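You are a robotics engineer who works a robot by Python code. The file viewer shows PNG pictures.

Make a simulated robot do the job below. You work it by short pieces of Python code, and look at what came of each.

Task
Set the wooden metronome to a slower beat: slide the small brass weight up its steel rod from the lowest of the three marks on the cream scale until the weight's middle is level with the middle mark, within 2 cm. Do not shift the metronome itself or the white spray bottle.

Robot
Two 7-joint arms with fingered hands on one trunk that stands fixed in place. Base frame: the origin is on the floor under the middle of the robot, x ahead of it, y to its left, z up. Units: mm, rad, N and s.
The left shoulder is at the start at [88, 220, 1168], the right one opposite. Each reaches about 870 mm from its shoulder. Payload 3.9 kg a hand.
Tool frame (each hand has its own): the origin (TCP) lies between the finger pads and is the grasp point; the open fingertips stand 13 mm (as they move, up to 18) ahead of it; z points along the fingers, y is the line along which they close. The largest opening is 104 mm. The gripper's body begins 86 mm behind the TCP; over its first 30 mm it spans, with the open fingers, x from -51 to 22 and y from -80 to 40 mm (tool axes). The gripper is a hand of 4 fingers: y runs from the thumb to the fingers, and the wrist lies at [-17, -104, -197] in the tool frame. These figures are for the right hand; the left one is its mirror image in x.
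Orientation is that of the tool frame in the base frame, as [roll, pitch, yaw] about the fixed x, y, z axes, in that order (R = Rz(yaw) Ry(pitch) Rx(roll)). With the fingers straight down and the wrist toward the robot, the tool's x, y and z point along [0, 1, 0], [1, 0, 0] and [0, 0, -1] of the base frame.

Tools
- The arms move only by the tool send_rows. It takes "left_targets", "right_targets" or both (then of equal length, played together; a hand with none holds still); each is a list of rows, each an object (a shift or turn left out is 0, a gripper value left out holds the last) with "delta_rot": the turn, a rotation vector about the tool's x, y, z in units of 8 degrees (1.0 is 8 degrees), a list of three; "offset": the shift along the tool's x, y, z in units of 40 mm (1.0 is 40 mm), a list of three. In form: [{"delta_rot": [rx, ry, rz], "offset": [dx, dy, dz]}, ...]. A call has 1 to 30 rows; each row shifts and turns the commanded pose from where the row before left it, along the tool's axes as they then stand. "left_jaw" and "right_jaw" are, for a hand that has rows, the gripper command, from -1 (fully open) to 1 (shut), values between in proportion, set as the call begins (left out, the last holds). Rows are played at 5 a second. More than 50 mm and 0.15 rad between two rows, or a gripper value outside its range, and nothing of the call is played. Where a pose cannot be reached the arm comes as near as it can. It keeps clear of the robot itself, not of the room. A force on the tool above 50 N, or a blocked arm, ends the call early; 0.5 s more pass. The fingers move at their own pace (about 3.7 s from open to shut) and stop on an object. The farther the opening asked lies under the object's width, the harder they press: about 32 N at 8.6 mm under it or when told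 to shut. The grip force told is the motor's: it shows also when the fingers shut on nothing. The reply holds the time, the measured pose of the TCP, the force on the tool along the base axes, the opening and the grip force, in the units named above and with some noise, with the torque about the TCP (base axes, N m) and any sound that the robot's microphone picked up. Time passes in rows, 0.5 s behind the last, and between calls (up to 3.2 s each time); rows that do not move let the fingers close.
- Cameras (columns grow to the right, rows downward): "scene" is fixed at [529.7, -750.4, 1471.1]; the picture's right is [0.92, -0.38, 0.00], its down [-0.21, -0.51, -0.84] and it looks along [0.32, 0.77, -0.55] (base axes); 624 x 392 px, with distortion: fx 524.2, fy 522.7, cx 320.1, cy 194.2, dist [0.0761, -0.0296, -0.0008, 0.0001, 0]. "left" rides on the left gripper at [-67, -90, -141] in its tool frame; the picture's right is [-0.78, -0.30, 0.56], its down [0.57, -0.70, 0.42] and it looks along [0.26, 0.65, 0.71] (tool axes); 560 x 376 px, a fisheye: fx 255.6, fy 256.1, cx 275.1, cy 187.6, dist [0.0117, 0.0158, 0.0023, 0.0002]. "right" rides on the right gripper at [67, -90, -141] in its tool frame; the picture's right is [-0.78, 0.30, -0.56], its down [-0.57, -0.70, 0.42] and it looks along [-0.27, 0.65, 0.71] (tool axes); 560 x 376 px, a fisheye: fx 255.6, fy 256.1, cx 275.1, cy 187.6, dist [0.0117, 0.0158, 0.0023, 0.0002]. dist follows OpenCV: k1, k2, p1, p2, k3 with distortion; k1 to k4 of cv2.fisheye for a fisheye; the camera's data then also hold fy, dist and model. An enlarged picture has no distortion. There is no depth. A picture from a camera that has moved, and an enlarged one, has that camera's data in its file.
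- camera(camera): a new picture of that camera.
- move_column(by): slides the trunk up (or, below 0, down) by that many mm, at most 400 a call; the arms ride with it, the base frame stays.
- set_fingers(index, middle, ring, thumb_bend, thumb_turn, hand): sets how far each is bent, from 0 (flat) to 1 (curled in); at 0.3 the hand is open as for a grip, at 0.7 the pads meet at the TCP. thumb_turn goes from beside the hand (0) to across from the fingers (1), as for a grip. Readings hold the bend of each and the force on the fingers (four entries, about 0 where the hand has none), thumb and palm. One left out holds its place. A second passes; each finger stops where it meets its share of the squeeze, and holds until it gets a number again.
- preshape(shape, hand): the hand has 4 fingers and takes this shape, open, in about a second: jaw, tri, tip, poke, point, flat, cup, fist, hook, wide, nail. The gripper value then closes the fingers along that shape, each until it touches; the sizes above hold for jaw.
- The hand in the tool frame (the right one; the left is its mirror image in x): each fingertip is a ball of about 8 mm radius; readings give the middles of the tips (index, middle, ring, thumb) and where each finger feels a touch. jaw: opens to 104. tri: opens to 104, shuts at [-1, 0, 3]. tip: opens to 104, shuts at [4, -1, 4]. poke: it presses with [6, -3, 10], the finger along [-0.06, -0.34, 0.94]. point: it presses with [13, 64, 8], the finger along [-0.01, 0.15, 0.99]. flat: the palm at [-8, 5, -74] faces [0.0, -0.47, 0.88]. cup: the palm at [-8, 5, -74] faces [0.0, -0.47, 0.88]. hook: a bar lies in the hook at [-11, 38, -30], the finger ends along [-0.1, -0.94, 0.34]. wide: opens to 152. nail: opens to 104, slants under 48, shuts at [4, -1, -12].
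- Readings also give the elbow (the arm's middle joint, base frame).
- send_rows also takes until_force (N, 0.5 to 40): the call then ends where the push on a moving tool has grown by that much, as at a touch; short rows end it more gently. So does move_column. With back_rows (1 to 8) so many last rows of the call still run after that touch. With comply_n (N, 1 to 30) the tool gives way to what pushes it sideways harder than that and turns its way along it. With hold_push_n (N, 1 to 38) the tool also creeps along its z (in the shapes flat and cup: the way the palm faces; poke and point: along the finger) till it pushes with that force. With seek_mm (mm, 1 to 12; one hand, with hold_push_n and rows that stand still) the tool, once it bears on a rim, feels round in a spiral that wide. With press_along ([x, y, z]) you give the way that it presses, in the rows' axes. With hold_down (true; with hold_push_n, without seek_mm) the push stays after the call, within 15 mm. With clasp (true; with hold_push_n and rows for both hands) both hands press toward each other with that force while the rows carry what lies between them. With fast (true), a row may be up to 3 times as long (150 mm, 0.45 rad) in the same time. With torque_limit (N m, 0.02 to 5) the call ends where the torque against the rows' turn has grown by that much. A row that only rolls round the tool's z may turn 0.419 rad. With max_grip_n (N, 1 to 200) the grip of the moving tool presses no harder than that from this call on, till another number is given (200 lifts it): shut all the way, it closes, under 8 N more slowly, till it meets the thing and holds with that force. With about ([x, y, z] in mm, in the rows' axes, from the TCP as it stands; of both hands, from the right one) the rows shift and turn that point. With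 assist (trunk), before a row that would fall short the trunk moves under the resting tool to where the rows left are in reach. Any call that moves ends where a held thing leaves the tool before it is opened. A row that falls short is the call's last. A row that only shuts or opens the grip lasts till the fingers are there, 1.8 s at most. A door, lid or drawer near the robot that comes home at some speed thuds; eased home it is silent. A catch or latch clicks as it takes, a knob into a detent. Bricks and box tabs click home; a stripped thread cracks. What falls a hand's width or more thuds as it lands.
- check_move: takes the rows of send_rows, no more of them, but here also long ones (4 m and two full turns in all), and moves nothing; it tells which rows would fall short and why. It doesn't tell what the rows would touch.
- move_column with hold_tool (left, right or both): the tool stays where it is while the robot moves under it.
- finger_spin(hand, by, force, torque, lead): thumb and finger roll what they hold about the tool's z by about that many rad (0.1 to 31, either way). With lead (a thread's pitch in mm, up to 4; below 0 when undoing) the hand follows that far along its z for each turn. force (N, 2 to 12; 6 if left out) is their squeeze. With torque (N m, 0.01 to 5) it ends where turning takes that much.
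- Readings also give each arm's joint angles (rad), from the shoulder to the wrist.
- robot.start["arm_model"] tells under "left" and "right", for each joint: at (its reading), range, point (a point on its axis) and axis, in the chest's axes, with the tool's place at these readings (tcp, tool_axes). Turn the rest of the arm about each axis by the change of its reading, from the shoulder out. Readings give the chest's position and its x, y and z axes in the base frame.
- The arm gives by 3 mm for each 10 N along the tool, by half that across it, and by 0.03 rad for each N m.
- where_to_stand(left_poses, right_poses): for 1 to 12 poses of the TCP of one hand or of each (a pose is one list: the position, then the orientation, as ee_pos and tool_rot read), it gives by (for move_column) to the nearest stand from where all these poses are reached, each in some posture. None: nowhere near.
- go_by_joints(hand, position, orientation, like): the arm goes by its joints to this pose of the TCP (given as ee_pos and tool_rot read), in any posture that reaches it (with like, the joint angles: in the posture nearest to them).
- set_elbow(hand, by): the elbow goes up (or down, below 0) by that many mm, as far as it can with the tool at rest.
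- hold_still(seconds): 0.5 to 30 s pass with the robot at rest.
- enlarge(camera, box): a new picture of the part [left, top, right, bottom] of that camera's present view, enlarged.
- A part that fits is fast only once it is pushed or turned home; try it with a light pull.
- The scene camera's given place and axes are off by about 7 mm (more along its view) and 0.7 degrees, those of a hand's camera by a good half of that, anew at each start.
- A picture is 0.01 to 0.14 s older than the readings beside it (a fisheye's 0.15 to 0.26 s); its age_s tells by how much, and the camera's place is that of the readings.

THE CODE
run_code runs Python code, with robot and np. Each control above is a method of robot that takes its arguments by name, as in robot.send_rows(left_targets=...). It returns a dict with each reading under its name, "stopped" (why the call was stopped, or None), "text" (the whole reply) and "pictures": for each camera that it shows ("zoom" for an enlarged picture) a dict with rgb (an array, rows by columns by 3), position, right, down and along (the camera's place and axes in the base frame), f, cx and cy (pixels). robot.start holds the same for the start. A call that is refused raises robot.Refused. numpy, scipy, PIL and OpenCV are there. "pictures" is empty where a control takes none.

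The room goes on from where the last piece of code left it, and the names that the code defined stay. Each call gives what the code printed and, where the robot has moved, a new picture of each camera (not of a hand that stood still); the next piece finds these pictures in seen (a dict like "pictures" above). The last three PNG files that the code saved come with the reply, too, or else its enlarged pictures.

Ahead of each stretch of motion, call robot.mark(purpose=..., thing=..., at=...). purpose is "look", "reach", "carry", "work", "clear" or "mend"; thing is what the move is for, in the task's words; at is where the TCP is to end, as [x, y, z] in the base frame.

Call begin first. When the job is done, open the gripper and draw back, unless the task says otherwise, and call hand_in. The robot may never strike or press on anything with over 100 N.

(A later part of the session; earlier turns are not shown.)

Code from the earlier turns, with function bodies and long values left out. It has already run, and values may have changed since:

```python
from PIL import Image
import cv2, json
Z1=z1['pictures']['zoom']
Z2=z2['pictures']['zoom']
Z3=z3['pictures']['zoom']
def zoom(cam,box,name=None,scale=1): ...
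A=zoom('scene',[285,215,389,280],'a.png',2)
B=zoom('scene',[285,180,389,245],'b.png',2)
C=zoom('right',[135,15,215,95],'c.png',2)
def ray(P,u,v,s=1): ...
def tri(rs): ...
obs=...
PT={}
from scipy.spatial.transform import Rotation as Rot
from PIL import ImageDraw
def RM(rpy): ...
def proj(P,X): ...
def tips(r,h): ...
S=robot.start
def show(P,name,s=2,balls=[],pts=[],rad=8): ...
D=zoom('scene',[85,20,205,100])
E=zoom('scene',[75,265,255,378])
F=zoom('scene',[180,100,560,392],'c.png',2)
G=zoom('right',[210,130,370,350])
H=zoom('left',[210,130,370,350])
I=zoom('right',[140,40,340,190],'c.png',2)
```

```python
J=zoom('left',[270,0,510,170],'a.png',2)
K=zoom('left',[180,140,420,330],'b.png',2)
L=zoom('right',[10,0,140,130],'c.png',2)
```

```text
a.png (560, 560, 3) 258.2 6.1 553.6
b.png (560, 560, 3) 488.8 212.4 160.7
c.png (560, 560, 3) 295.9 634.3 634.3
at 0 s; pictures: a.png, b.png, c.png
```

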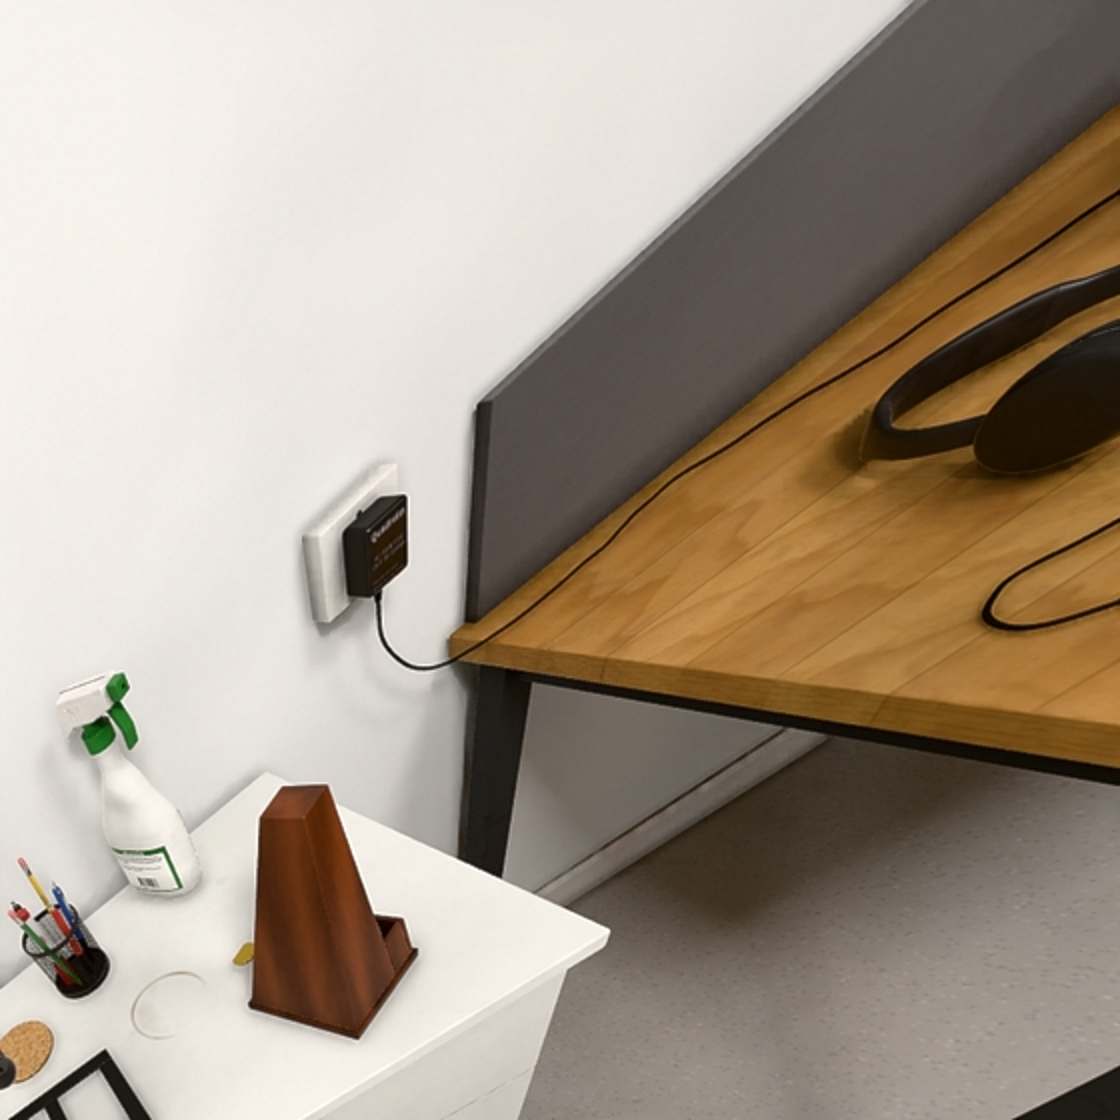

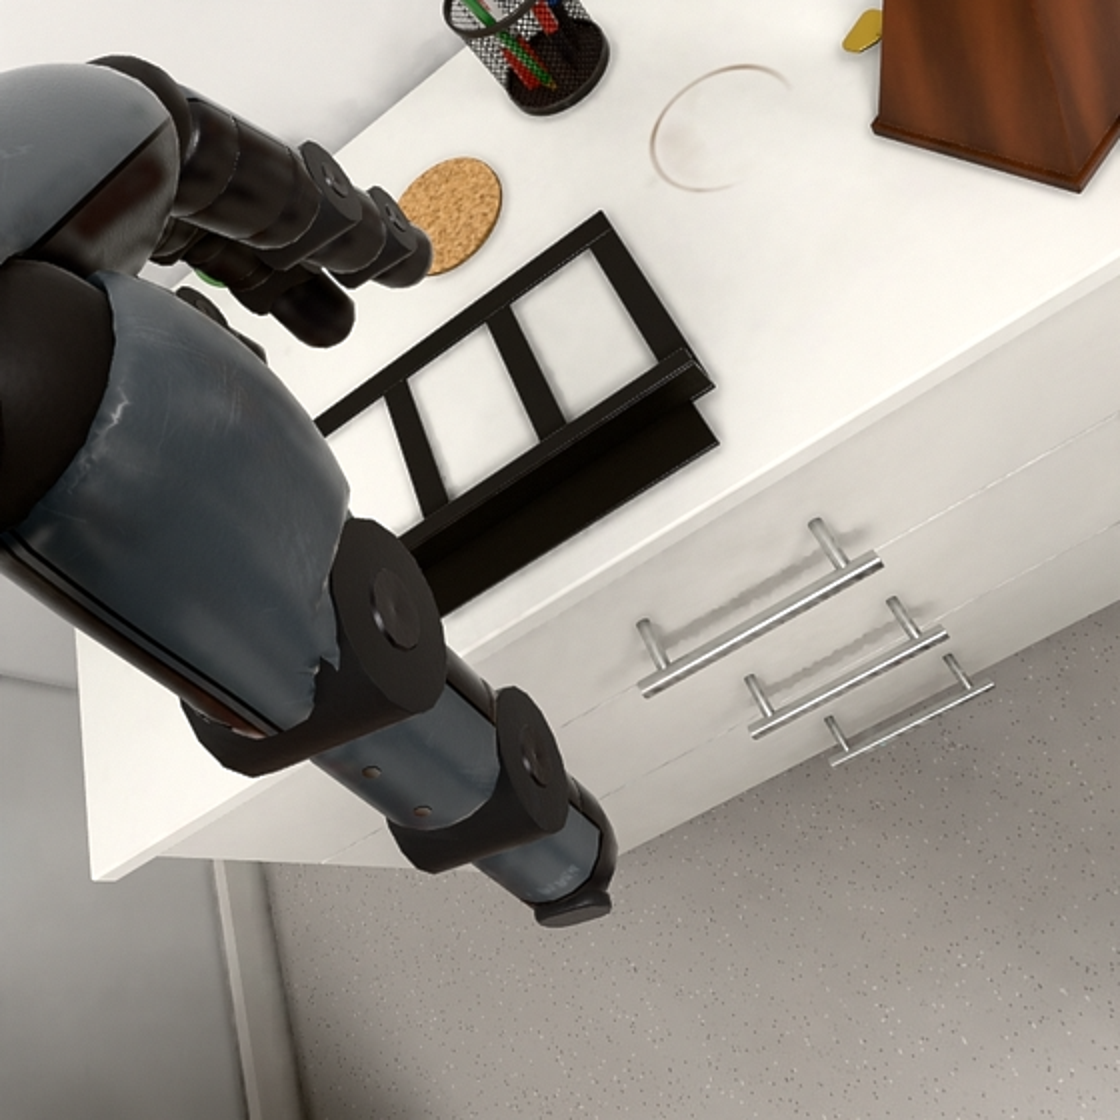

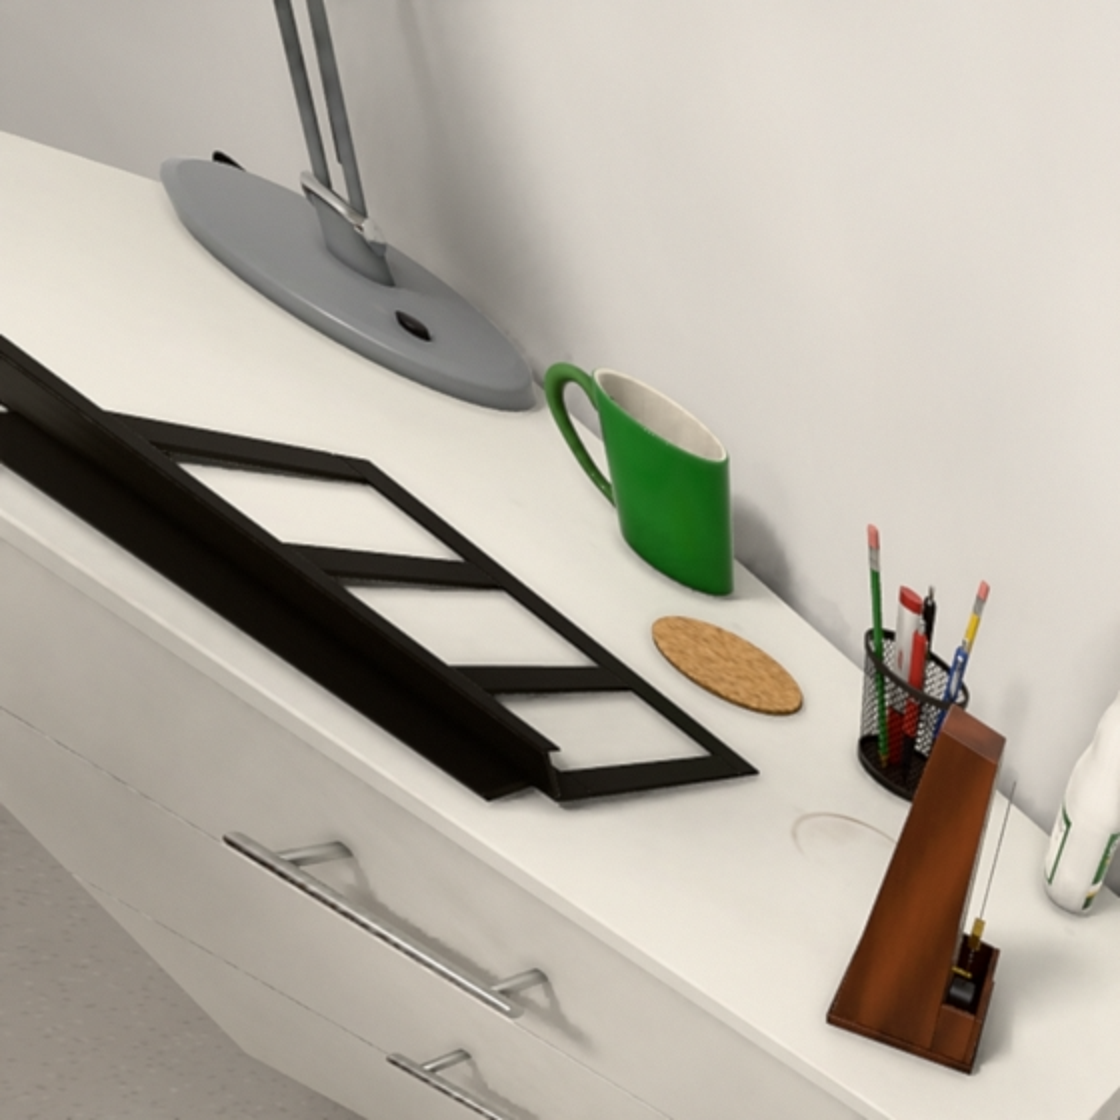

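```python
from scipy.optimize import least_squares
for P in (A,B,D,E,F,Z1): P['cam']='scene'
for P in (C,G,I,L,Z2): P['cam']='right'
for P in (H,J,K,Z3): P['cam']='left'
obs.update({
'cNR':[(F,455,703,2),(I,267,840,2),(J,610,930,2)],
'cFR':[(F,1046,503,2),(I,666,403,2),(Z3,137,138,1)],
'cNL':[(F,172,90,2),(H,98,901,2)],
'ms1':[(F,318,331,2),(L,488,799,2),(H,811,405,2)],
'ms2':[(L,759,771,2),(H,677,139,2)],
'ms3':[(L,364,459,2),(F,423,147,2)],
'h1':[(E,1125,119,2),(L,515,1013,2),(H,994,536,2)],
'h2':[(E,1182,558,2),(H,1069,619,2)],
'pen':[(F,756,103,2),(L,985,583,2),(J,21,858,2)],
'plug':[(F,1207,545,2),(I,931,449,2),(J,378,597,2)],
'desk':[(I,941,683,2),(J,449,640,2)],
})
obs.pop('desk')
tl=tips(S,'left');tr=tips(S,'right')
known=[((D,313,648,2),tl[3],1.0),((D,985,582,2),tl[0],1.0),((E,193,617,2),tr[3],1.0),((E,1058,535,2),tr[2],1.0),
((G,516,210,2),tr[0],.8),((G,606,280,2),tr[1],.8),((G,338,903,2),tr[3],.8),
((H,447,190,2),tl[0],.8),((H,360,258,2),tl[1],.8),((H,632,872,2),tl[3],.8)]
cams=['scene','right','left']
def corr(P,c):
    R0=np.c_[P['right'],P['down'],P['along']]
    R=R0@Rot.from_rotvec(c[:3]).as_matrix()
    Q=dict(P);Q['right'],Q['down'],Q['along']=R.T;Q['position']=P['position']+R0@c[3:]
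    return Q
def rres(a,X,cc):
    Q=corr(a[0],cc[a[0]['cam']]);o,d=ray(Q,*a[1:])
    v=X-o; e=v-d*(v@d); return e
names=list(obs)
def unpack(x):
    cc={c:x[6*i:6*i+6] for i,c in enumerate(cams)}
    return cc,{n:x[18+3*i:21+3*i] for i,n in enumerate(names)}
loose={'boxFL':2,'boxFR':1.5,'boxBR':1.5,'plug':2.5,'pen':1.5,'h1':1.5,'h2':1.5,'cNL':1.5,'ms3':1.5,'cFR':1.2}
def res(x):
    cc,pp=unpack(x);r=[]
    for c in cams:
        k=1 if c=='scene' else .55
        r+=list(cc[c][:3]/(np.radians(.6)*k))+list(cc[c][3:]/(np.array([6,6,9])*k))
    for n in names:
        for a in obs[n]: r+=list(rres(a,pp[n],cc)/loose.get(n,.7))
    for a,X,s in known: r+=list(rres(a,X,cc)/s)
    zt=np.mean([pp[n][2] for n in ('cNR','cFR','cNL','baseFL','baseBL')])
    r+=[(pp[n][2]-zt)/1. for n in ('cNR','cFR','cNL','baseFL','baseBL')]
    return np.array(r)
x0=np.r_[np.zeros(18),np.concatenate([tri([ray(*a) for a in obs[n]])[0] for n in names])]
sol=least_squares(res,x0,x_scale='jac',loss='soft_l1')
CC,PT=unpack(sol.x)
for c in cams: print(c,np.degrees(CC[c][:3]),CC[c][3:])
for n in names: print(n,PT[n],[round(float(np.linalg.norm(rres(a,PT[n],CC))),1) for a in obs[n]])
print([round(float(np.linalg.norm(rres(a,X,CC))),1) for a,X,s in known])
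cov=np.linalg.inv(sol.jac.T@sol.jac);i=18+3*names.index('wTFL');print(np.sqrt(np.diag(cov))[i:i+3])
```

```text
scene [-0.08 -1.14  0.21] [ 4.05 -4.26 -4.6 ]
right [-0.17  0.13 -0.05] [-1.24 -1.3  -0.15]
left [-0.13 -0.18 -0.08] [-0.04  1.81 -0.69]
tFL [809.06 -82.22 994.01] [0.3, 0.1, 0.4]
tFR [839.3  -68.59 993.87] [0.3, 0.5, 0.2]
tBL [797.31 -55.99 993.58] [0.1, 0.2, 0.2]
tBR [827.18 -42.12 993.62] [0.2, 0.4, 0.3]
rodtop [828.34 -84.93 984.41] [0.0, 0.0]
wTFL [820.75 -92.62 876.49] [0.0, 0.0]
wTBL [817.97 -86.48 875.52] [0.4, 0.4]
wTFR [838.42 -84.09 875.49] [0.1, 0.1]
wTBR [835.63 -78.03 875.29] [0.0, 0.0]
wBFL [823.98 -90.65 860.53] [0.1, 0.1]
wBBL [821.31 -84.74 860.4 ] [0.3, 0.3]
piv [828.49 -88.01 831.19] [0.2, 0.2]
piv0 [823.26 -76.7  830.48] [0.0, 0.0]
boxFR [876.56 -82.64 831.64] [0.4, 0.4]
boxBR [864.95 -58.17 831.59] [0.0, 0.0]
baseFL [ 786.9  -127.56  781.23] [0.2, 0.4, 0.3]
baseBL [745.53 -38.08 781.25] [0.2, 0.1, 0.1]
boxFL [ 793.7  -120.18  833.62] [0.7, 1.5, 0.9]
cNR [ 709.76 -219.1   779.8 ] [0.9, 0.9, 0.3]
cFR [1153.7  -218.74  780.65] [1.0, 0.7, 0.9]
cNL [709.75 672.73 780.87] [0.5, 0.5]
ms1 [735.09 174.57 783.1 ] [0.5, 0.2, 0.4]
ms2 [919.23 158.86 784.1 ] [0.4, 0.4]
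ms3 [922.7  445.38 778.87] [0.3, 0.3]
h1 [682.02 144.97 655.44] [0.3, 0.6, 0.3]
h2 [681.69 144.39 441.45] [0.2, 0.2]
pen [1094.66  106.07  954.72] [0.4, 0.9, 0.6]
plug [1126.29 -360.26  886.45] [3.2, 2.1, 0.8]
[1.7, 0.6, 0.3, 0.4, 0.6, 0.6, 0.8, 0.5, 0.1, 0.5]
[1.66 1.4  1.78]
at 0 s; pictures: none, as the robot has not moved
```

```python
ang=np.radians(24.7);U=np.array([np.cos(ang),np.sin(ang),0]);N=np.array([np.sin(ang),-np.cos(ang),0]);ZZ=np.array([0,0,1.])
W=np.mean([PT[k] for k in('wTFL','wTBL','wTFR','wTBR')],0);W[2]=868.0
def loc(X): d=np.array(X)-W;return np.array([d@U,d@N,d@ZZ]).T
def onplane(P,u,v,s,n0):
    o,d=ray(corr(P,CC[P['cam']]),u,v,s);t=((W+N*n0-o)@N)/(d@N);return o+t*d
for k in PT: print(k,loc(PT[k]))
for nm,uv in dict(m160=(533,492),m96=(533,246),m96r=(678,151),m46=(532,53)).items(): print(nm,loc(onplane(A,*uv,2,-10)))
print(loc(onplane(B,532,228,2,-10)),loc(onplane(B,682,138,2,-10)))
def Rtool(phi,al,yaw=0):
    phi,al,yaw=np.radians([phi,al,yaw])
    y=U*np.cos(al)+ZZ*np.sin(al); z0=-ZZ*np.cos(al)+U*np.sin(al)
    z=z0*np.cos(phi)-N*np.sin(phi); x=np.cross(y,z)
    return Rot.from_rotvec([0,0,-yaw]).as_matrix()@np.c_[x,y,z]
def rpy(R): return Rot.from_matrix(R).as_euler('xyz')
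for phi,al,yaw in [(90,0,0),(45,20,5),(30,20,5),(30,25,5),(25,15,5),(25,20,5),(25,25,5),(25,25,0),(20,15,5),(20,20,5),(20,20,0),(15,15,5)]:
    R=Rtool(phi,al,yaw);p=W+N*1.5-ZZ*4-R@np.array([4,-1,4])
    wr=p+R@np.array([-17,-104,-197])
    r=robot.where_to_stand(right_poses=[list(p)+list(rpy(R)),list(p+ZZ*52)+list(rpy(R))])
    print(phi,al,yaw,wr,np.hypot(wr[0]-90,wr[1]+215).round(),r['text'])
```

```text
tFL [-16.1  -10.8  126.01]
tFR [ 17.08 -10.55 125.87]
tBL [-15.81 -39.54 125.58]
tBR [ 17.13 -39.65 125.62]
rodtop [  0.3   -0.28 116.41]
wTFL [-9.82  3.54  8.49]
wTBL [-9.78 -3.21  7.52]
wTFR [9.8  3.17 7.49]
wTBR [ 9.8  -3.5   7.29]
wBFL [-6.06  3.09 -7.47]
wBBL [-6.02 -3.39 -7.6 ]
piv [ -0.86   2.58 -36.81]
piv0 [ -0.88  -9.88 -37.52]
boxFR [ 45.06  17.79 -36.36]
boxBR [ 44.73  -9.3  -36.41]
baseFL [-55.17  21.13 -86.77]
baseBL [-55.37 -77.45 -86.75]
boxFL [-45.91  17.28 -34.38]
cNR [-163.51   72.07  -88.2 ]
cFR [239.96 257.24 -87.35]
cNL [ 209.15 -738.18  -87.13]
ms1 [  24.01 -275.    -84.9 ]
ms2 [ 184.74 -183.78  -83.9 ]
ms3 [ 307.61 -442.64  -89.13]
h1 [ -36.57 -270.29 -212.56]
h2 [ -37.11 -269.9  -426.55]
pen [322.06 -62.52  86.72]
plug [155.93 374.36  18.45]
m160 [-15.85 -10.    -2.12]
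m96 [-15.55 -10.    44.47]
m96r [ 16.44 -10.    44.05]
m46 [-15.54 -10.    79.41]
[-15.32 -10.   121.3 ] [ 16.31 -10.   121.07]
solution.py:74: UserWarning: Gimbal lock detected. Setting third angle to zero since it is not possible to uniquely determine all angles.
90 0 0 [ 819.23 -312.32  843.  ] 736.0 by: None
45 20 5 [ 749.63 -281.76  948.38] 663.0 by: None
30 20 5 [ 725.03 -249.89  982.48] 636.0 by: None
30 25 5 [ 715.86 -253.18  968.72] 627.0 by: None
25 15 5 [ 727.98 -233.22 1004.73] 638.0 by: None
25 20 5 [ 716.95 -237.17  991.61] 627.0 by: None
25 25 5 [ 707.03 -240.72  977.53] 618.0 by: None
25 25 0 [ 720.92 -250.74  977.53] 632.0 by: None
20 15 5 [ 720.7  -219.36 1012.85] 631.0 by: None
20 20 5 [ 709.02 -223.54  999.51] 619.0 by: None
20 20 0 [ 721.4  -233.46  999.51] 632.0 by: None
15 15 5 [ 713.54 -204.75 1019.63] 624.0 by: None
at 0 s; pictures: scene
```

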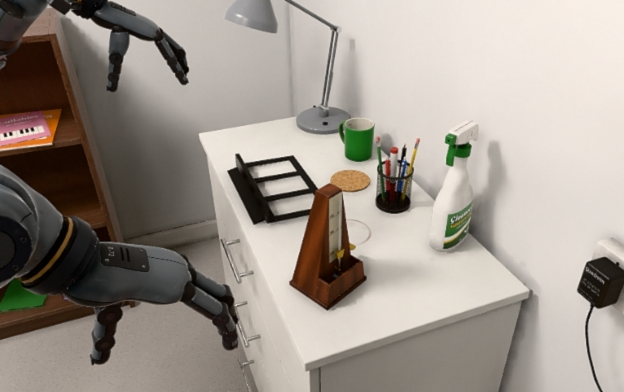

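```python
AM=S['arm_model']['right'];q0=np.array(AM['at']);rng=np.array(AM['range']);JP=np.array(AM['point']);JA=np.array(AM['axis']);JA/=np.linalg.norm(JA,axis=1)[:,None]
def fk(q,allp=False):
    R=np.eye(3);t=np.zeros(3);pts=[]
    for i in range(7):
        pts.append(R@JP[i]+t)
        Ri=Rot.from_rotvec(JA[i]*(q[i]-q0[i])).as_matrix()
        t=t+R@(JP[i]-Ri@JP[i]);R=R@Ri
    p=R@np.array(AM['tcp'])+t;Rt=R@np.array(AM['tool_axes']).T
    return (p,Rt,np.array(pts)) if allp else (p,Rt)
for e in [0.035,0.2,0.3,0.4,0.5,0.6,0.7,0.8,1.0,1.2]:
    q=q0.copy();q[3]=e;pts=fk(q,True)[2];print(e,np.linalg.norm(pts[5]-pts[1]))
for a in [-1,0,.5,1,1.5,2,2.5]:
    q=q0.copy();q[0]=a;print(a,fk(q,True)[2][1])
def ik(p,R,qi,cz):
    def f(q):
        pp,RR=fk(q);return np.r_[pp+[0,0,cz]-p,200*Rot.from_matrix(RR@R.T).as_rotvec(),0.3*(q-qi)]
    s=least_squares(f,np.clip(qi,rng[:,0]+.021,rng[:,1]-.021),bounds=(rng[:,0]+.02,rng[:,1]-.02));return s.x,np.linalg.norm(s.fun[:6])
def rows_to(p0,R0,p1,R1):
    return {'offset':list(R0.T@(p1-p0)/40),'delta_rot':list(Rot.from_matrix(R0.T@R1).as_rotvec()/np.radians(8))}
P0=np.array(S['right_ee_pos']);R0=RM(S['right_tool_rot'])
for phi,al,yaw in [(25,25,5),(20,20,5),(20,30,8),(20,40,10)]:
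    R=Rtool(phi,al,yaw);p=W+N*1.5-ZZ*4-R@np.array([4,-1,4])
    print(phi,al,yaw,ik(p,R,q0,1000))
    print(robot.check_move(right_targets=[rows_to(P0,R0,p,R)])['text'])
    print(robot.check_move(right_targets=[rows_to(P0,R0,p+ZZ*160,R)])['text'])
```

```text
0.035 632.9705342502207
0.2 630.1799187923299
0.3 626.4140182082107
0.4 621.0932665897323
0.5 614.2312449751003
0.6 605.8454830464364
0.7 595.9574266447183
0.8 584.5923993628068
1.0 557.5518524167463
1.2 525.0022755688422
-1 [  52.5  -220.13    9.14]
0 [  69.76 -222.93    0.09]
0.5 [  79.61 -222.2     2.47]
1 [  87.06 -220.15    9.07]
1.5 [  90.28 -217.31   18.28]
2 [  88.49 -214.35   27.84]
2.5 [  82.12 -212.01   35.4 ]
25 25 5 (array([ 1.23,  0.77, -1.02,  0.93, -1.57,  0.45, -2.98]), np.float64(52.85145020065891))
right hand would fall short: row 1 (row 1: joint 7 at its end (1 is at the shoulder); short by 196.0 mm and 0.332 rad; the last pose is in reach with the trunk moved by -50.0 mm; with assist the robot looks for a place from which the rows are in reach)
right fingertips at the last pose, as now bent (base frame): [[876.0, -63.0, 893.0], [888.0, -80.0, 884.0], [898.0, -102.0, 878.0], [780.0, -110.0, 840.0]]
right hand would fall short: row 1 (row 1: joint 7 at its end (1 is at the shoulder); short by 157.0 mm and 0.279 rad; another posture of the arm reaches the last pose; with assist the robot looks for a place from which the rows are in reach)
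right fingertips at the last pose, as now bent (base frame): [[876.0, -63.0, 1053.0], [888.0, -80.0, 1044.0], [898.0, -102.0, 1038.0], [780.0, -110.0, 1000.0]]
20 20 5 (array([ 1.31,  0.75, -1.08,  0.87, -1.57,  0.53, -2.98]), np.float64(44.6192775223102))
right hand would fall short: row 1 (row 1: joint 7 at its end (1 is at the shoulder); short by 158.0 mm and 0.227 rad; another posture of the arm reaches the last pose; with assist the robot looks for a place from which the rows are in reach)
right fingertips at the last pose, as now bent (base frame): [[879.0, -62.0, 888.0], [890.0, -80.0, 880.0], [898.0, -103.0, 876.0], [778.0, -110.0, 845.0]]
right hand would fall short: row 1 (row 1: joint 7 at its end (1 is at the shoulder); short by 134.0 mm and 0.209 rad; another posture of the arm reaches the last pose; with assist the robot looks for a place from which the rows are in reach)
right fingertips at the last pose, as now bent (base frame): [[879.0, -62.0, 1048.0], [889.0, -80.0, 1040.0], [898.0, -103.0, 1036.0], [778.0, -110.0, 1005.0]]
20 30 8 (array([ 1.26,  0.8 , -1.12,  0.96, -1.57,  0.32, -2.98]), np.float64(32.86706431413729))
right hand would fall short: row 1 (row 1: joint 7 at its end (1 is at the shoulder); short by 144.0 mm and 0.227 rad; another posture of the arm reaches the last pose; with assist the robot looks for a place from which the rows are in reach)
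right fingertips at the last pose, as now bent (base frame): [[875.0, -66.0, 897.0], [886.0, -85.0, 890.0], [894.0, -107.0, 886.0], [781.0, -107.0, 836.0]]
right hand would fall short: row 1 (row 1: joint 7 at its end (1 is at the shoulder); short by 107.0 mm and 0.192 rad; another posture of the arm reaches the last pose; with assist the robot looks for a place from which the rows are in reach)
right fingertips at the last pose, as now bent (base frame): [[875.0, -66.0, 1057.0], [886.0, -85.0, 1050.0], [894.0, -107.0, 1046.0], [781.0, -106.0, 996.0]]
20 40 10 (array([ 1.23,  0.83, -1.19,  1.02, -1.57,  0.08, -2.98]), np.float64(25.621845748887754))
right hand would fall short: row 1 (row 1: joint 7 at its end (1 is at the shoulder); short by 125.0 mm and 0.244 rad; another posture of the arm reaches the last pose; with assist the robot looks for a place from which the rows are in reach)
right fingertips at the last pose, as now bent (base frame): [[870.0, -69.0, 906.0], [881.0, -88.0, 899.0], [889.0, -111.0, 895.0], [786.0, -103.0, 827.0]]
right hand would fall short: row 1 (row 1: joint 7 at its end (1 is at the shoulder); short by 79.0 mm and 0.175 rad; another posture of the arm reaches the last pose; with assist the robot looks for a place from which the rows are in reach)
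right fingertips at the last pose, as now bent (base frame): [[869.0, -69.0, 1066.0], [881.0, -88.0, 1059.0], [889.0, -110.0, 1055.0], [786.0, -103.0, 987.0]]
at 0 s; pictures: scene
```

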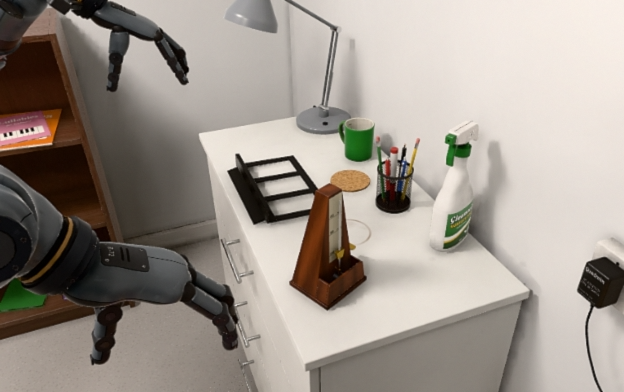

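```python
R=Rtool(21,21,5);pg=W+N*1.5-ZZ*4-R@np.array([4,-1,4])
for cz in (980,1000,1020):
  for qi in ([1.3,.6,-.3,.5,.5,-.7,0],[1.3,.5,-1.,.5,1.2,-.7,0],[1.3,.3,-1.5,.5,1.5,-.7,0],[1.5,.5,0.2,.5,0,-.7,0]):
    q,e=ik(pg,R,np.array(qi),cz);q2,e2=ik(pg+ZZ*48,R,q,cz);print(cz,q,round(e,2),fk(q,True)[2][3],q2,round(e2,2))
Rp=Rtool(21,21,8);pp=pg+np.array([-5,-75,160])
qp,e=ik(pp,Rp,np.array([1.3,.6,-.6,.5,.8,-.7,0]),1158);print(qp,e)
for t in np.linspace(0,1,11):
    p,Rr,pts=fk(q0+(qp-q0)*t,True);print(round(t,1),p+[0,0,1158],Rr[:,2],Rr[:,1],pts[5]+[0,0,1158])
for d in (0,-5,-10,-15,-20,-30):
    p=pg+[d,0,0]
    print(d,robot.where_to_stand(right_poses=[list(p)+list(rpy(R))])['text'])
for d in (0,5,10,15):
    print(d,robot.check_move(right_targets=[rows_to(P0,R0,pg+[d,0,160],R)])['text'][:260])
```

```text
980 [ 1.17  0.32 -0.16  0.87  0.93 -0.99 -0.08] 0.0 [ 366.71 -244.17  -69.25] [ 1.25  0.34 -0.15  0.85  0.94 -1.04 -0.04] 0.0
980 [ 1.27  0.6  -0.76  0.92  1.44 -0.74  0.07] 0.0 [ 365.4  -299.53  -28.55] [ 1.34  0.61 -0.75  0.91  1.45 -0.81  0.1 ] 0.0
980 [ 1.4   0.7  -1.11  0.93  1.76 -0.6   0.07] 0.0 [ 365.35 -311.01   10.02] [ 1.47  0.71 -1.1   0.91  1.76 -0.67  0.09] 0.0
980 [ 1.26  0.08  0.39  0.78  0.49 -1.11 -0.29] 0.0 [ 368.47 -187.08  -61.13] [ 1.33  0.11  0.38  0.76  0.49 -1.16 -0.24] 0.0
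1000 [ 1.15  0.31 -0.16  0.86  0.94 -0.96 -0.1 ] 0.0 [ 364.05 -244.    -77.73] [ 1.22  0.33 -0.16  0.86  0.94 -1.02 -0.05] 0.0
1000 [ 1.24  0.58 -0.76  0.92  1.44 -0.72  0.06] 0.0 [ 364.04 -298.92  -37.4 ] [ 1.31  0.61 -0.76  0.92  1.44 -0.78  0.09] 0.0
1000 [ 1.37  0.68 -1.11  0.92  1.76 -0.57  0.05] 0.0 [ 365.2  -310.31    0.71] [ 1.44  0.71 -1.11  0.92  1.76 -0.64  0.09] 0.0
1000 [ 1.23  0.07  0.39  0.78  0.5  -1.09 -0.31] 0.0 [ 366.03 -187.35  -69.66] [ 1.3   0.1   0.38  0.78  0.49 -1.14 -0.25] 0.0
1020 [ 1.12  0.3  -0.16  0.85  0.94 -0.93 -0.12] 0.0 [ 361.57 -243.22  -85.11] [ 1.18  0.32 -0.16  0.87  0.94 -1.   -0.07] 0.0
1020 [ 1.21  0.57 -0.77  0.91  1.44 -0.69  0.03] 0.0 [ 362.8  -297.26  -45.79] [ 1.28  0.6  -0.76  0.92  1.44 -0.76  0.08] 0.0
1020 [ 1.35  0.67 -1.11  0.91  1.76 -0.55  0.02] 0.0 [ 365.11 -308.49   -8.69] [ 1.41  0.7  -1.11  0.93  1.75 -0.61  0.07] 0.0
1020 [ 1.2   0.07  0.39  0.77  0.51 -1.06 -0.33] 0.0 [ 363.77 -187.7   -76.85] [ 1.27  0.09  0.38  0.78  0.5  -1.12 -0.27] 0.0
[ 1.09  0.56 -0.38  0.97  1.2  -0.9  -0.03] 0.0004997641246175206
0.0 [ 517.5 -349.  1063.1] [ 0.  0. -1.] [ 1. -0.  0.] [ 413.  -365.7 1259.7]
0.1 [ 559.05 -286.35 1134.32] [ 0.15  0.58 -0.8 ] [ 0.98 -0.2   0.04] [ 424.25 -392.36 1277.29]
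0.2 [ 595.26 -270.51 1235.43] [ 0.28  0.92 -0.28] [ 0.94 -0.32 -0.12] [ 438.69 -421.1  1286.99]
0.3 [ 627.48 -309.44 1329.36] [0.36 0.87 0.34] [ 0.9  -0.23 -0.37] [ 457.98 -448.51 1287.14]
0.4 [ 662.61 -386.5  1381.24] [0.43 0.46 0.77] [ 0.85  0.07 -0.52] [ 483.45 -470.2  1277.57]
0.5 [ 707.08 -467.12 1373.38] [ 0.53 -0.09  0.84] [ 0.78  0.45 -0.45] [ 515.45 -481.54 1259.71]
0.6 [ 760.31 -513.77 1311.32] [ 0.67 -0.52  0.54] [ 0.68  0.71 -0.16] [ 552.99 -478.47 1236.35]
0.7 [ 812.52 -501.58 1218.9 ] [ 0.77 -0.64  0.01] [0.62 0.76 0.21] [ 593.64 -458.25 1211.01]
0.8 [ 848.49 -427.   1126.31] [ 0.76 -0.41 -0.5 ] [0.64 0.6  0.48] [ 633.8  -419.98 1187.22]
0.9 [ 854.74 -306.32 1058.13] [ 0.57  0.01 -0.82] [0.76 0.39 0.53] [ 669.29 -364.71 1167.9 ]
1.0 [ 825.66 -166.5  1026.51] [ 0.22  0.44 -0.87] [0.89 0.27 0.36] [ 696.04 -295.24 1154.85]
0 by: None
-5 by: None
-10 by: None
-15 by: None
-20 by: None
-30 by: -100.0
0 right hand would fall short: row 1 (row 1: joint 7 at its end (1 is at the shoulder); short by 127.0 mm and 0.209 rad; another posture of the arm reaches the last pose; with assist the robot looks for a place from which the rows are in reach)
right fingertips 
5 right hand would fall short: row 1 (row 1: joint 7 at its end (1 is at the shoulder); short by 143.0 mm and 0.227 rad; another posture of the arm reaches the last pose; with assist the robot looks for a place from which the rows are in reach)
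right fingertips 
10 right hand would fall short: row 1 (row 1: joint 7 at its end (1 is at the shoulder); short by 139.0 mm and 0.227 rad; another posture of the arm reaches the last pose; with assist the robot looks for a place from which the rows are in reach)
right fingertips 
15 right hand would fall short: row 1 (row 1: joint 7 at its end (1 is at the shoulder); short by 154.0 mm and 0.227 rad; another posture of the arm reaches the last pose; with assist the robot looks for a place from which the rows are in reach)
right fingertips
at 0 s; pictures: scene
```

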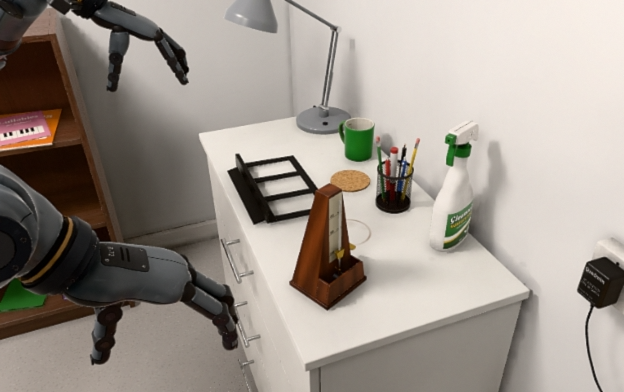

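```python
def common(i,j):
    a,b=JA[i],JA[j];n=np.cross(a,b);t=np.linalg.solve(np.c_[a,-b,n],JP[j]-JP[i]);return JP[i]+a*t[0],JP[j]+b*t[1]
for i in range(6): print(i+1,i+2,*common(i,i+1),np.degrees(np.arccos(JA[i]@JA[i+1])).round(1))
rs=np.random.RandomState(0)
for ori in [(21,21,5),(15,21,5),(21,15,5)]:
  R=Rtool(*ori);pg=W+N*1.5-ZZ*4-R@np.array([4,-1,4])
  for cz in (750,850,950,1100):
    best=[]
    for k in range(5):
        qi=np.array([rs.uniform(1,2),rs.uniform(0,.8),rs.uniform(-2.4,1.5),.8,rs.uniform(-2.8,0),.8,-2.9])
        q,e=ik(pg,R,qi,cz)
        if q[6]<-1.5: best.append((e,q))
    if best:
        e,q=min(best,key=lambda a:a[0]);print(ori,cz,round(e,1),q)
for ori in [(21,21,5),(25,15,3),(30,15,3),(30,20,5),(35,15,5),(35,20,5),(40,15,5),(45,15,5),(25,10,0),(25,14,0),(30,10,5)]:
    R=Rtool(*ori);pg=W+N*1.5-ZZ*4-R@np.array([4,-1,4])
    print(ori,ik(pg,R,np.array([1.3,.5,-.7,.8,1.4,-.7,0]),1010))
```

```text
1 2 [  69.8  -216.86   19.71] [  72.04 -222.9     0.2 ] 90.0
2 3 [  72.06 -222.9     0.21] [  72.06 -222.9     0.22] 90.0
3 4 [  76.86 -508.88   42.82] [ 105.79 -507.4    49.53] 90.0
4 5 [ 105.79 -507.4    49.52] [ 114.54 -535.31   55.66] 90.0
5 6 [ 430.84 -423.15  115.13] [ 430.84 -423.14  115.15] 90.0
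6 7 [ 413.  -365.7  101.7] [ 413.01 -365.69  101.71] 90.0
(21, 21, 5) 750 52.2 [ 1.64  0.74 -0.89  0.68 -1.56  0.87 -2.98]
(21, 21, 5) 850 45.2 [ 1.47  0.77 -0.93  0.81 -1.56  0.76 -2.98]
(21, 21, 5) 950 44.5 [ 1.34  0.77 -1.01  0.88 -1.57  0.6  -2.98]
(21, 21, 5) 1100 52.6 [ 1.21  0.7  -1.19  0.84 -1.57  0.34 -2.98]
(15, 21, 5) 750 47.0 [ 1.69  0.75 -1.01  0.68 -1.56  0.86 -2.98]
(15, 21, 5) 850 37.8 [ 1.54  0.78 -1.04  0.81 -1.57  0.74 -2.98]
(15, 21, 5) 950 35.0 [ 1.41  0.78 -1.12  0.87 -1.57  0.59 -2.98]
(15, 21, 5) 1100 40.2 [ 1.26  0.69 -1.28  0.82 -1.57  0.33 -2.98]
(21, 15, 5) 750 57.6 [ 1.68  0.7  -0.9   0.59 -1.56  0.96 -2.98]
(21, 15, 5) 850 48.7 [ 1.52  0.73 -0.93  0.72 -1.56  0.86 -2.98]
(21, 15, 5) 950 46.9 [ 1.38  0.73 -1.    0.8  -1.56  0.72 -2.98]
(21, 15, 5) 1100 54.3 [ 1.23  0.66 -1.16  0.78 -1.57  0.46 -2.98]
(21, 21, 5) (array([ 1.21,  0.56, -0.71,  0.91,  1.39, -0.73,  0.04]), np.float64(0.0002688104674315027))
(25, 15, 3) (array([ 1.41,  0.4 , -0.61,  0.44,  1.56, -0.91, -0.26]), np.float64(0.006766257853843406))
(30, 15, 3) (array([ 1.42,  0.38, -0.52,  0.36,  1.59, -0.94, -0.32]), np.float64(5.754237347682442))
(30, 20, 5) (array([ 1.28,  0.47, -0.56,  0.65,  1.59, -0.84, -0.22]), np.float64(0.0011305101827016994))
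(35, 15, 5) (array([ 1.4 ,  0.38, -0.44,  0.36,  1.59, -0.94, -0.31]), np.float64(7.703731168602856))
(35, 20, 5) (array([ 1.38,  0.37, -0.35,  0.36,  1.58, -0.93, -0.42]), np.float64(2.019520132809768))
(40, 15, 5) (array([ 1.38,  0.38, -0.35,  0.36,  1.58, -0.97, -0.32]), np.float64(13.799269660676538))
(45, 15, 5) (array([ 1.35,  0.38, -0.26,  0.36,  1.58, -0.99, -0.33]), np.float64(19.971701707212997))
(25, 10, 0) (array([ 1.47,  0.38, -0.66,  0.36,  1.59, -0.96, -0.27]), np.float64(13.019106080378963))
(25, 14, 0) (array([ 1.45,  0.38, -0.6 ,  0.36,  1.59, -0.94, -0.34]), np.float64(6.841066522460787))
(30, 10, 5) (array([ 1.45,  0.38, -0.62,  0.36,  1.59, -0.95, -0.2 ]), np.float64(9.086498323720742))
at 0 s; pictures: none, as the robot has not moved
```

```python
RG=Rtool(23,19,4);pg=W+N*1.5-ZZ*4-RG@np.array([4,-1,4])
qg,e=ik(pg,RG,np.array([1.2,.5,-.6,.8,1.3,-.8,0]),1020);print(pg,qg,e)
p1=np.array([760.,-265,1065])
q1,e=ik(p1,RG,qg,1158);print(q1,e)
robot.mark(purpose='reach',thing='small brass weight',at=[float(v) for v in pg])
r=robot.preshape(shape='tip',hand='right');print(r['right_fingertips'],r['right_bend'])
try:
    r=robot.go_by_joints(hand='right',position=list(p1),orientation=list(rpy(RG)),like=list(q1));print(r['text'])
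except robot.Refused as ex: print('refused',ex)
```

```text
[830.91 -91.48 866.33] [ 1.22  0.47 -0.56  0.77  1.38 -0.82 -0.1 ] 0.0003062894675050291
[ 0.97  0.88 -0.35  1.18  1.54 -1.07 -0.11] 0.0005505640112903585
[[12.4, 58.1, 2.7], [-10.5, -3.8, -41.3], [-29.8, -6.6, -51.1], [-0.5, -59.9, 0.8]] [0.32, 0.9, 0.93, 0.3, 0.98]
time_s: 5.7
left_ee_pos: [577.6, 184.4, 1134.6]
left_tool_rot: [-3.141, 0.001, 1.569]
left_wrist_force: [0.9, 0.2, -0.2]
left_moment: [-0.01, -0.02, -0.03]
left_finger_gap: 103.4
left_gripper_force: 0.0
left_shape: jaw
left_bend: [0.3, 0.3, 0.3, 0.3, 0.98]
left_finger forces: [0.0, 0.0, 0.0, 0.0, 0.1, 0.0]
left_fingertips: [[-11.6, 58.9, 3.0], [11.6, 60.1, 3.8], [35.2, 59.8, -0.7], [0.5, -60.5, 0.5]]
left_joint angles: [1.045, 1.101, -0.52, 2.079, 1.103, -1.712, 0.976]
left_elbow: [284.1, 431.8, 1142.4]
right_ee_pos: [759.2, -263.7, 1066.3]
right_tool_rot: [2.786, -0.378, 2.066]
right_wrist_force: [-0.9, 0.6, 0.1]
right_moment: [-0.03, 0.03, 0.03]
right_finger_gap: 98.1
right_gripper_force: 0.0
right_shape: tip
right_bend: [0.32, 0.93, 0.95, 0.3, 0.98]
right_finger forces: [0.1, 0.1, 0.1, 0.0, 0.0, 0.1]
right_fingertips: [[12.4, 58.1, 2.7], [-11.3, -4.2, -46.0], [-29.4, -7.7, -54.1], [-0.5, -59.9, 0.8]]
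right_joint angles: [0.969, 0.866, -0.33, 1.189, 1.513, -1.079, -0.099]
right_elbow: [307.3, -396.0, 1096.2]
trunk travel left (down, up): [-611.0, 329.0]
chest position: [-0.4, 0.1, 1158.5]
chest axes: [[1.0, 0.0, -0.0003], [0.0, 1.0, 0.0], [0.0003, 0.0, 1.0]]
at 6 s; pictures: scene, right
```

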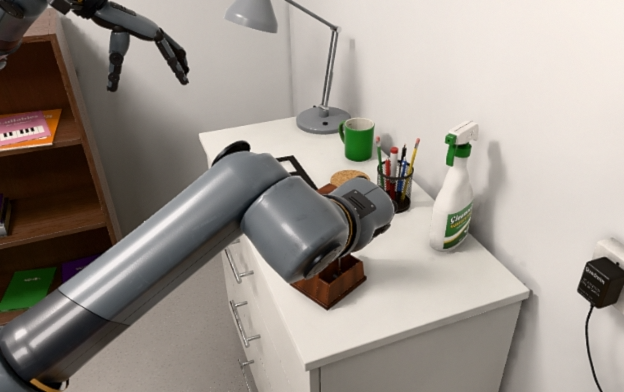

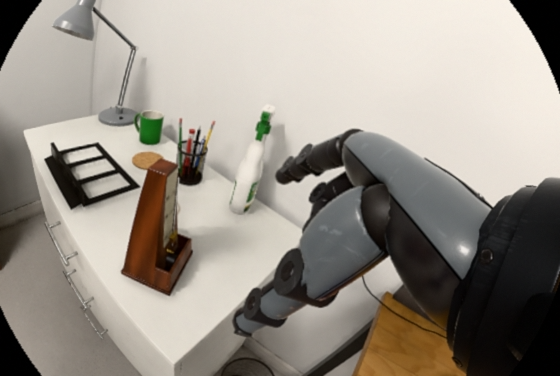

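```python
def zoomat(cam,X,half,name=None,s=2,balls=[],pts=[]):
    P=robot.camera(camera=cam)['pictures'][cam]
    Q=corr(P,CC[cam]);d=np.array(X)-Q['position'];c=np.array([[[d@Q['right'],d@Q['down'],d@Q['along']]]])
    Km=np.array([[P['f'],0,P['cx']],[0,P['fy'],P['cy']],[0,0,1.]])
    if P['model']=='fisheye': uv=cv2.fisheye.projectPoints(c,np.zeros(3),np.zeros(3),Km,P['dist'])[0].ravel()
    else: uv=cv2.projectPoints(c,np.zeros(3),np.zeros(3),Km,P['dist'])[0].ravel()
    h,w=P['rgb'].shape[:2]
    box=[int(max(0,uv[0]-half)),int(max(0,uv[1]-half)),int(min(w,uv[0]+half)),int(min(h,uv[1]+half))]
    z=robot.enlarge(camera=cam,box=box)['pictures']['zoom'];z['cam']=cam
    if name: show(corr(z,CC[cam]),name,s,balls,pts)
    return z
mk=['tFL','tFR','tBL','tBR','rodtop','wTFL','wTBL','wTFR','wTBR','wBFL','wBBL','piv','boxFR','baseFL','baseBL']
M1=zoomat('right',W+ZZ*20,75,'a.png',2,pts=[PT[k] for k in mk])
M2=zoomat('right',W,32,'b.png',2,pts=[PT[k] for k in mk])
```

```text
at 6 s; pictures: a.png, b.png
```

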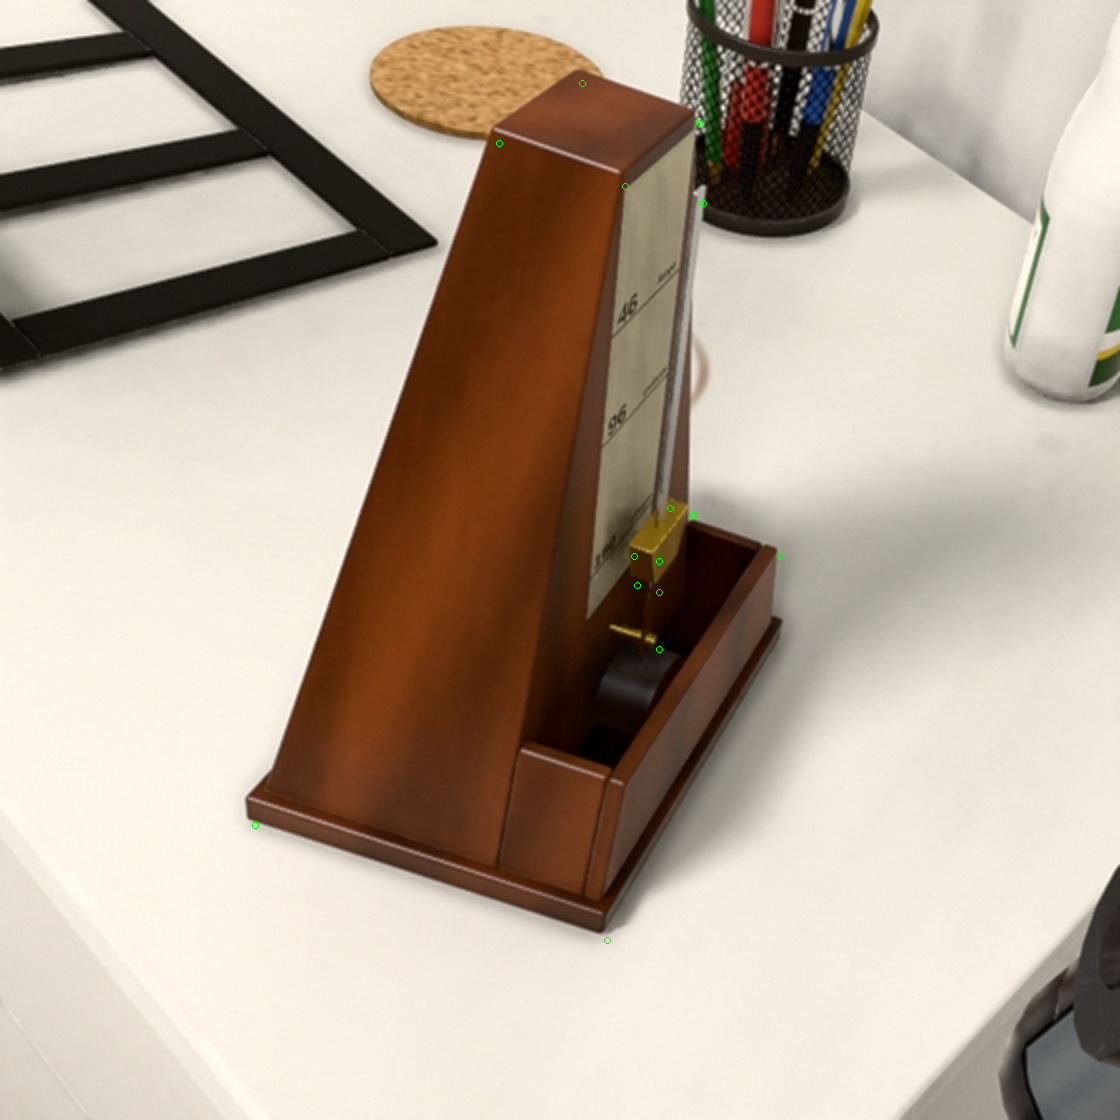

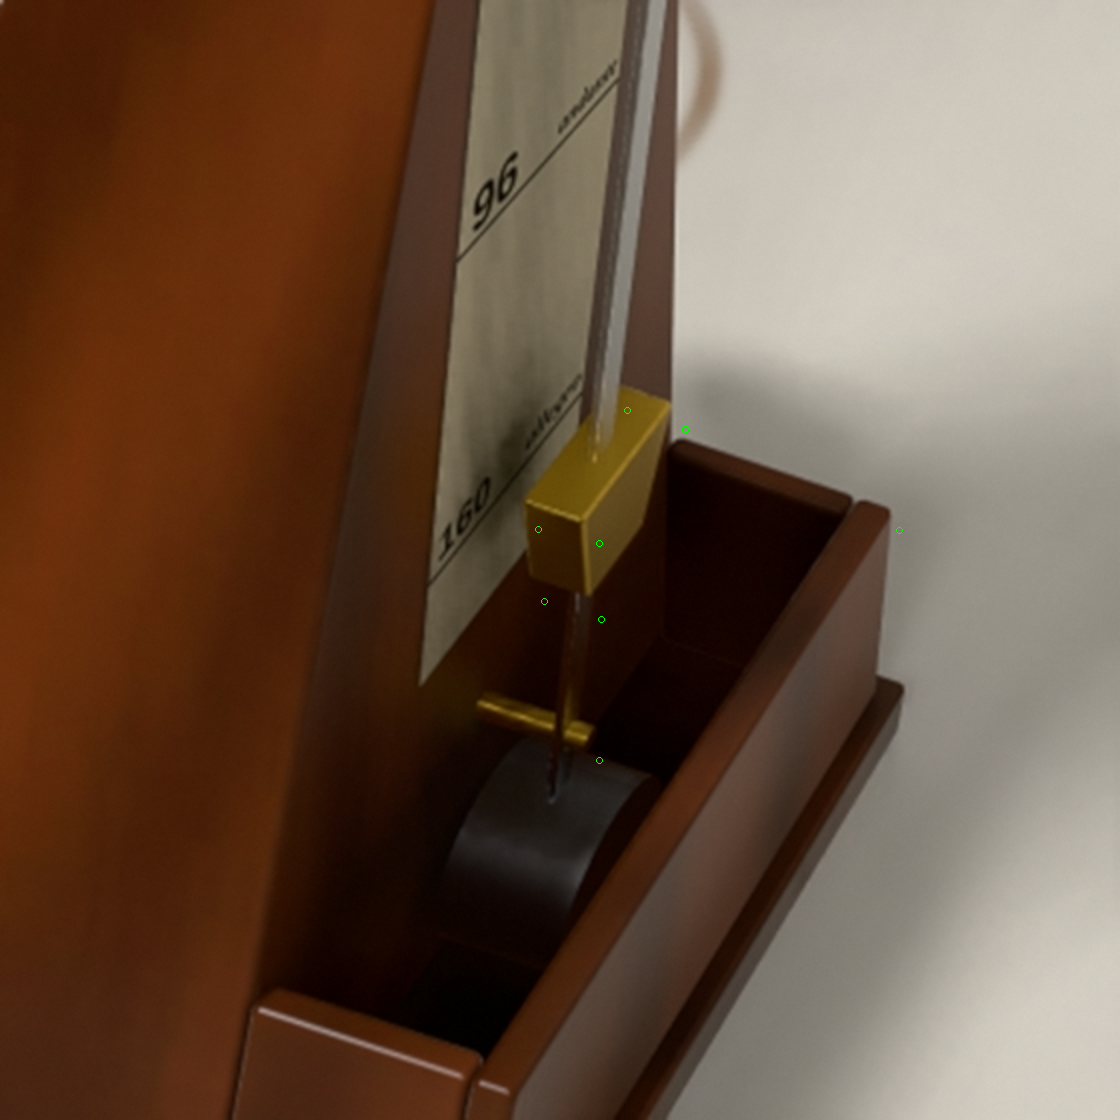

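```python
def pose(r): return np.array(r['right_ee_pos']),RM(r['right_tool_rot'])
def mkrows(p0,R0_,p1,R1,n,ease=True):
    rv=Rot.from_matrix(R0_.T@R1).as_rotvec();out=[];pa,Ra=p0,R0_
    for i in range(1,n+1):
        t=i/n
        if ease: t=0.5*t+0.5*(3*t*t-2*t**3)
        pb=p0+(p1-p0)*t;Rb=R0_@Rot.from_rotvec(rv*t).as_matrix()
        out.append(rows_to(pa,Ra,pb,Rb));pa,Ra=pb,Rb
    return out
def brief(r):
    print('\n'.join(l for l in r['text'].split('\n') if not l.startswith('left')))
    print('tips local',loc(tips(r,'right'))[[0,3]])
ppre=pg+np.array([0,-45,8])
robot.mark(purpose='reach',thing='small brass weight',at=[float(v) for v in pg])
r=robot.move_column(by=-120)
p,Rc=pose(r)
rows=mkrows(p,Rc,ppre,RG,10)
ck=robot.check_move(right_targets=rows)['text'];print(ck)
if 'short' not in ck:
    r=robot.send_rows(right_targets=rows,right_jaw=0.22)
brief(r)
M3=zoomat('right',W+ZZ*30+N*10,110,'a.png',2,balls=tips(r,'right')[[0,3]],pts=[PT[k] for k in mk])
M4=zoomat('right',W+N*18,60,'b.png',2,balls=tips(r,'right')[[0,3]],pts=[PT[k] for k in mk])
```

```text
every row is in reach
right fingertips at the last pose, as now bent (base frame): [[876.0, -105.0, 895.0], [825.0, -168.0, 909.0], [830.0, -188.0, 908.0], [777.0, -156.0, 854.0]]
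time_s: 10.4
right_ee_pos: [827.8, -137.2, 873.6]
right_tool_rot: [2.786, -0.378, 2.078]
right_wrist_force: [-0.2, -0.1, -0.7]
right_moment: [0.0, -0.02, -0.01]
right_finger_gap: 41.4
right_gripper_force: 0.0
right_shape: tip
right_bend: [0.55, 0.93, 0.95, 0.54, 1.0]
right_finger forces: [0.0, 0.0, 0.1, 0.0, 0.0, 0.0]
right_fingertips: [[8.8, 27.1, 4.3], [-11.3, -4.2, -46.0], [-29.4, -7.7, -54.1], [0.3, -29.3, 2.8]]
right_joint angles: [1.199, 0.49, -0.457, 0.723, 1.398, -0.888, -0.229]
right_elbow: [368.2, -280.7, 990.8]
right joints allow a turn about the tool's z of: [1.396, 0.0]
trunk travel left (down, up): [-491.0, 449.0]
chest position: [-0.7, -0.0, 1038.5]
chest axes: [[1.0, 0.0, -0.0001], [0.0, 1.0, 0.0001], [0.0001, -0.0001, 1.0]]
tips local [[  4.31  38.77  13.87]
 [-48.84  44.    -6.21]]
at 10 s; pictures: scene, right, left, a.png, b.png
```

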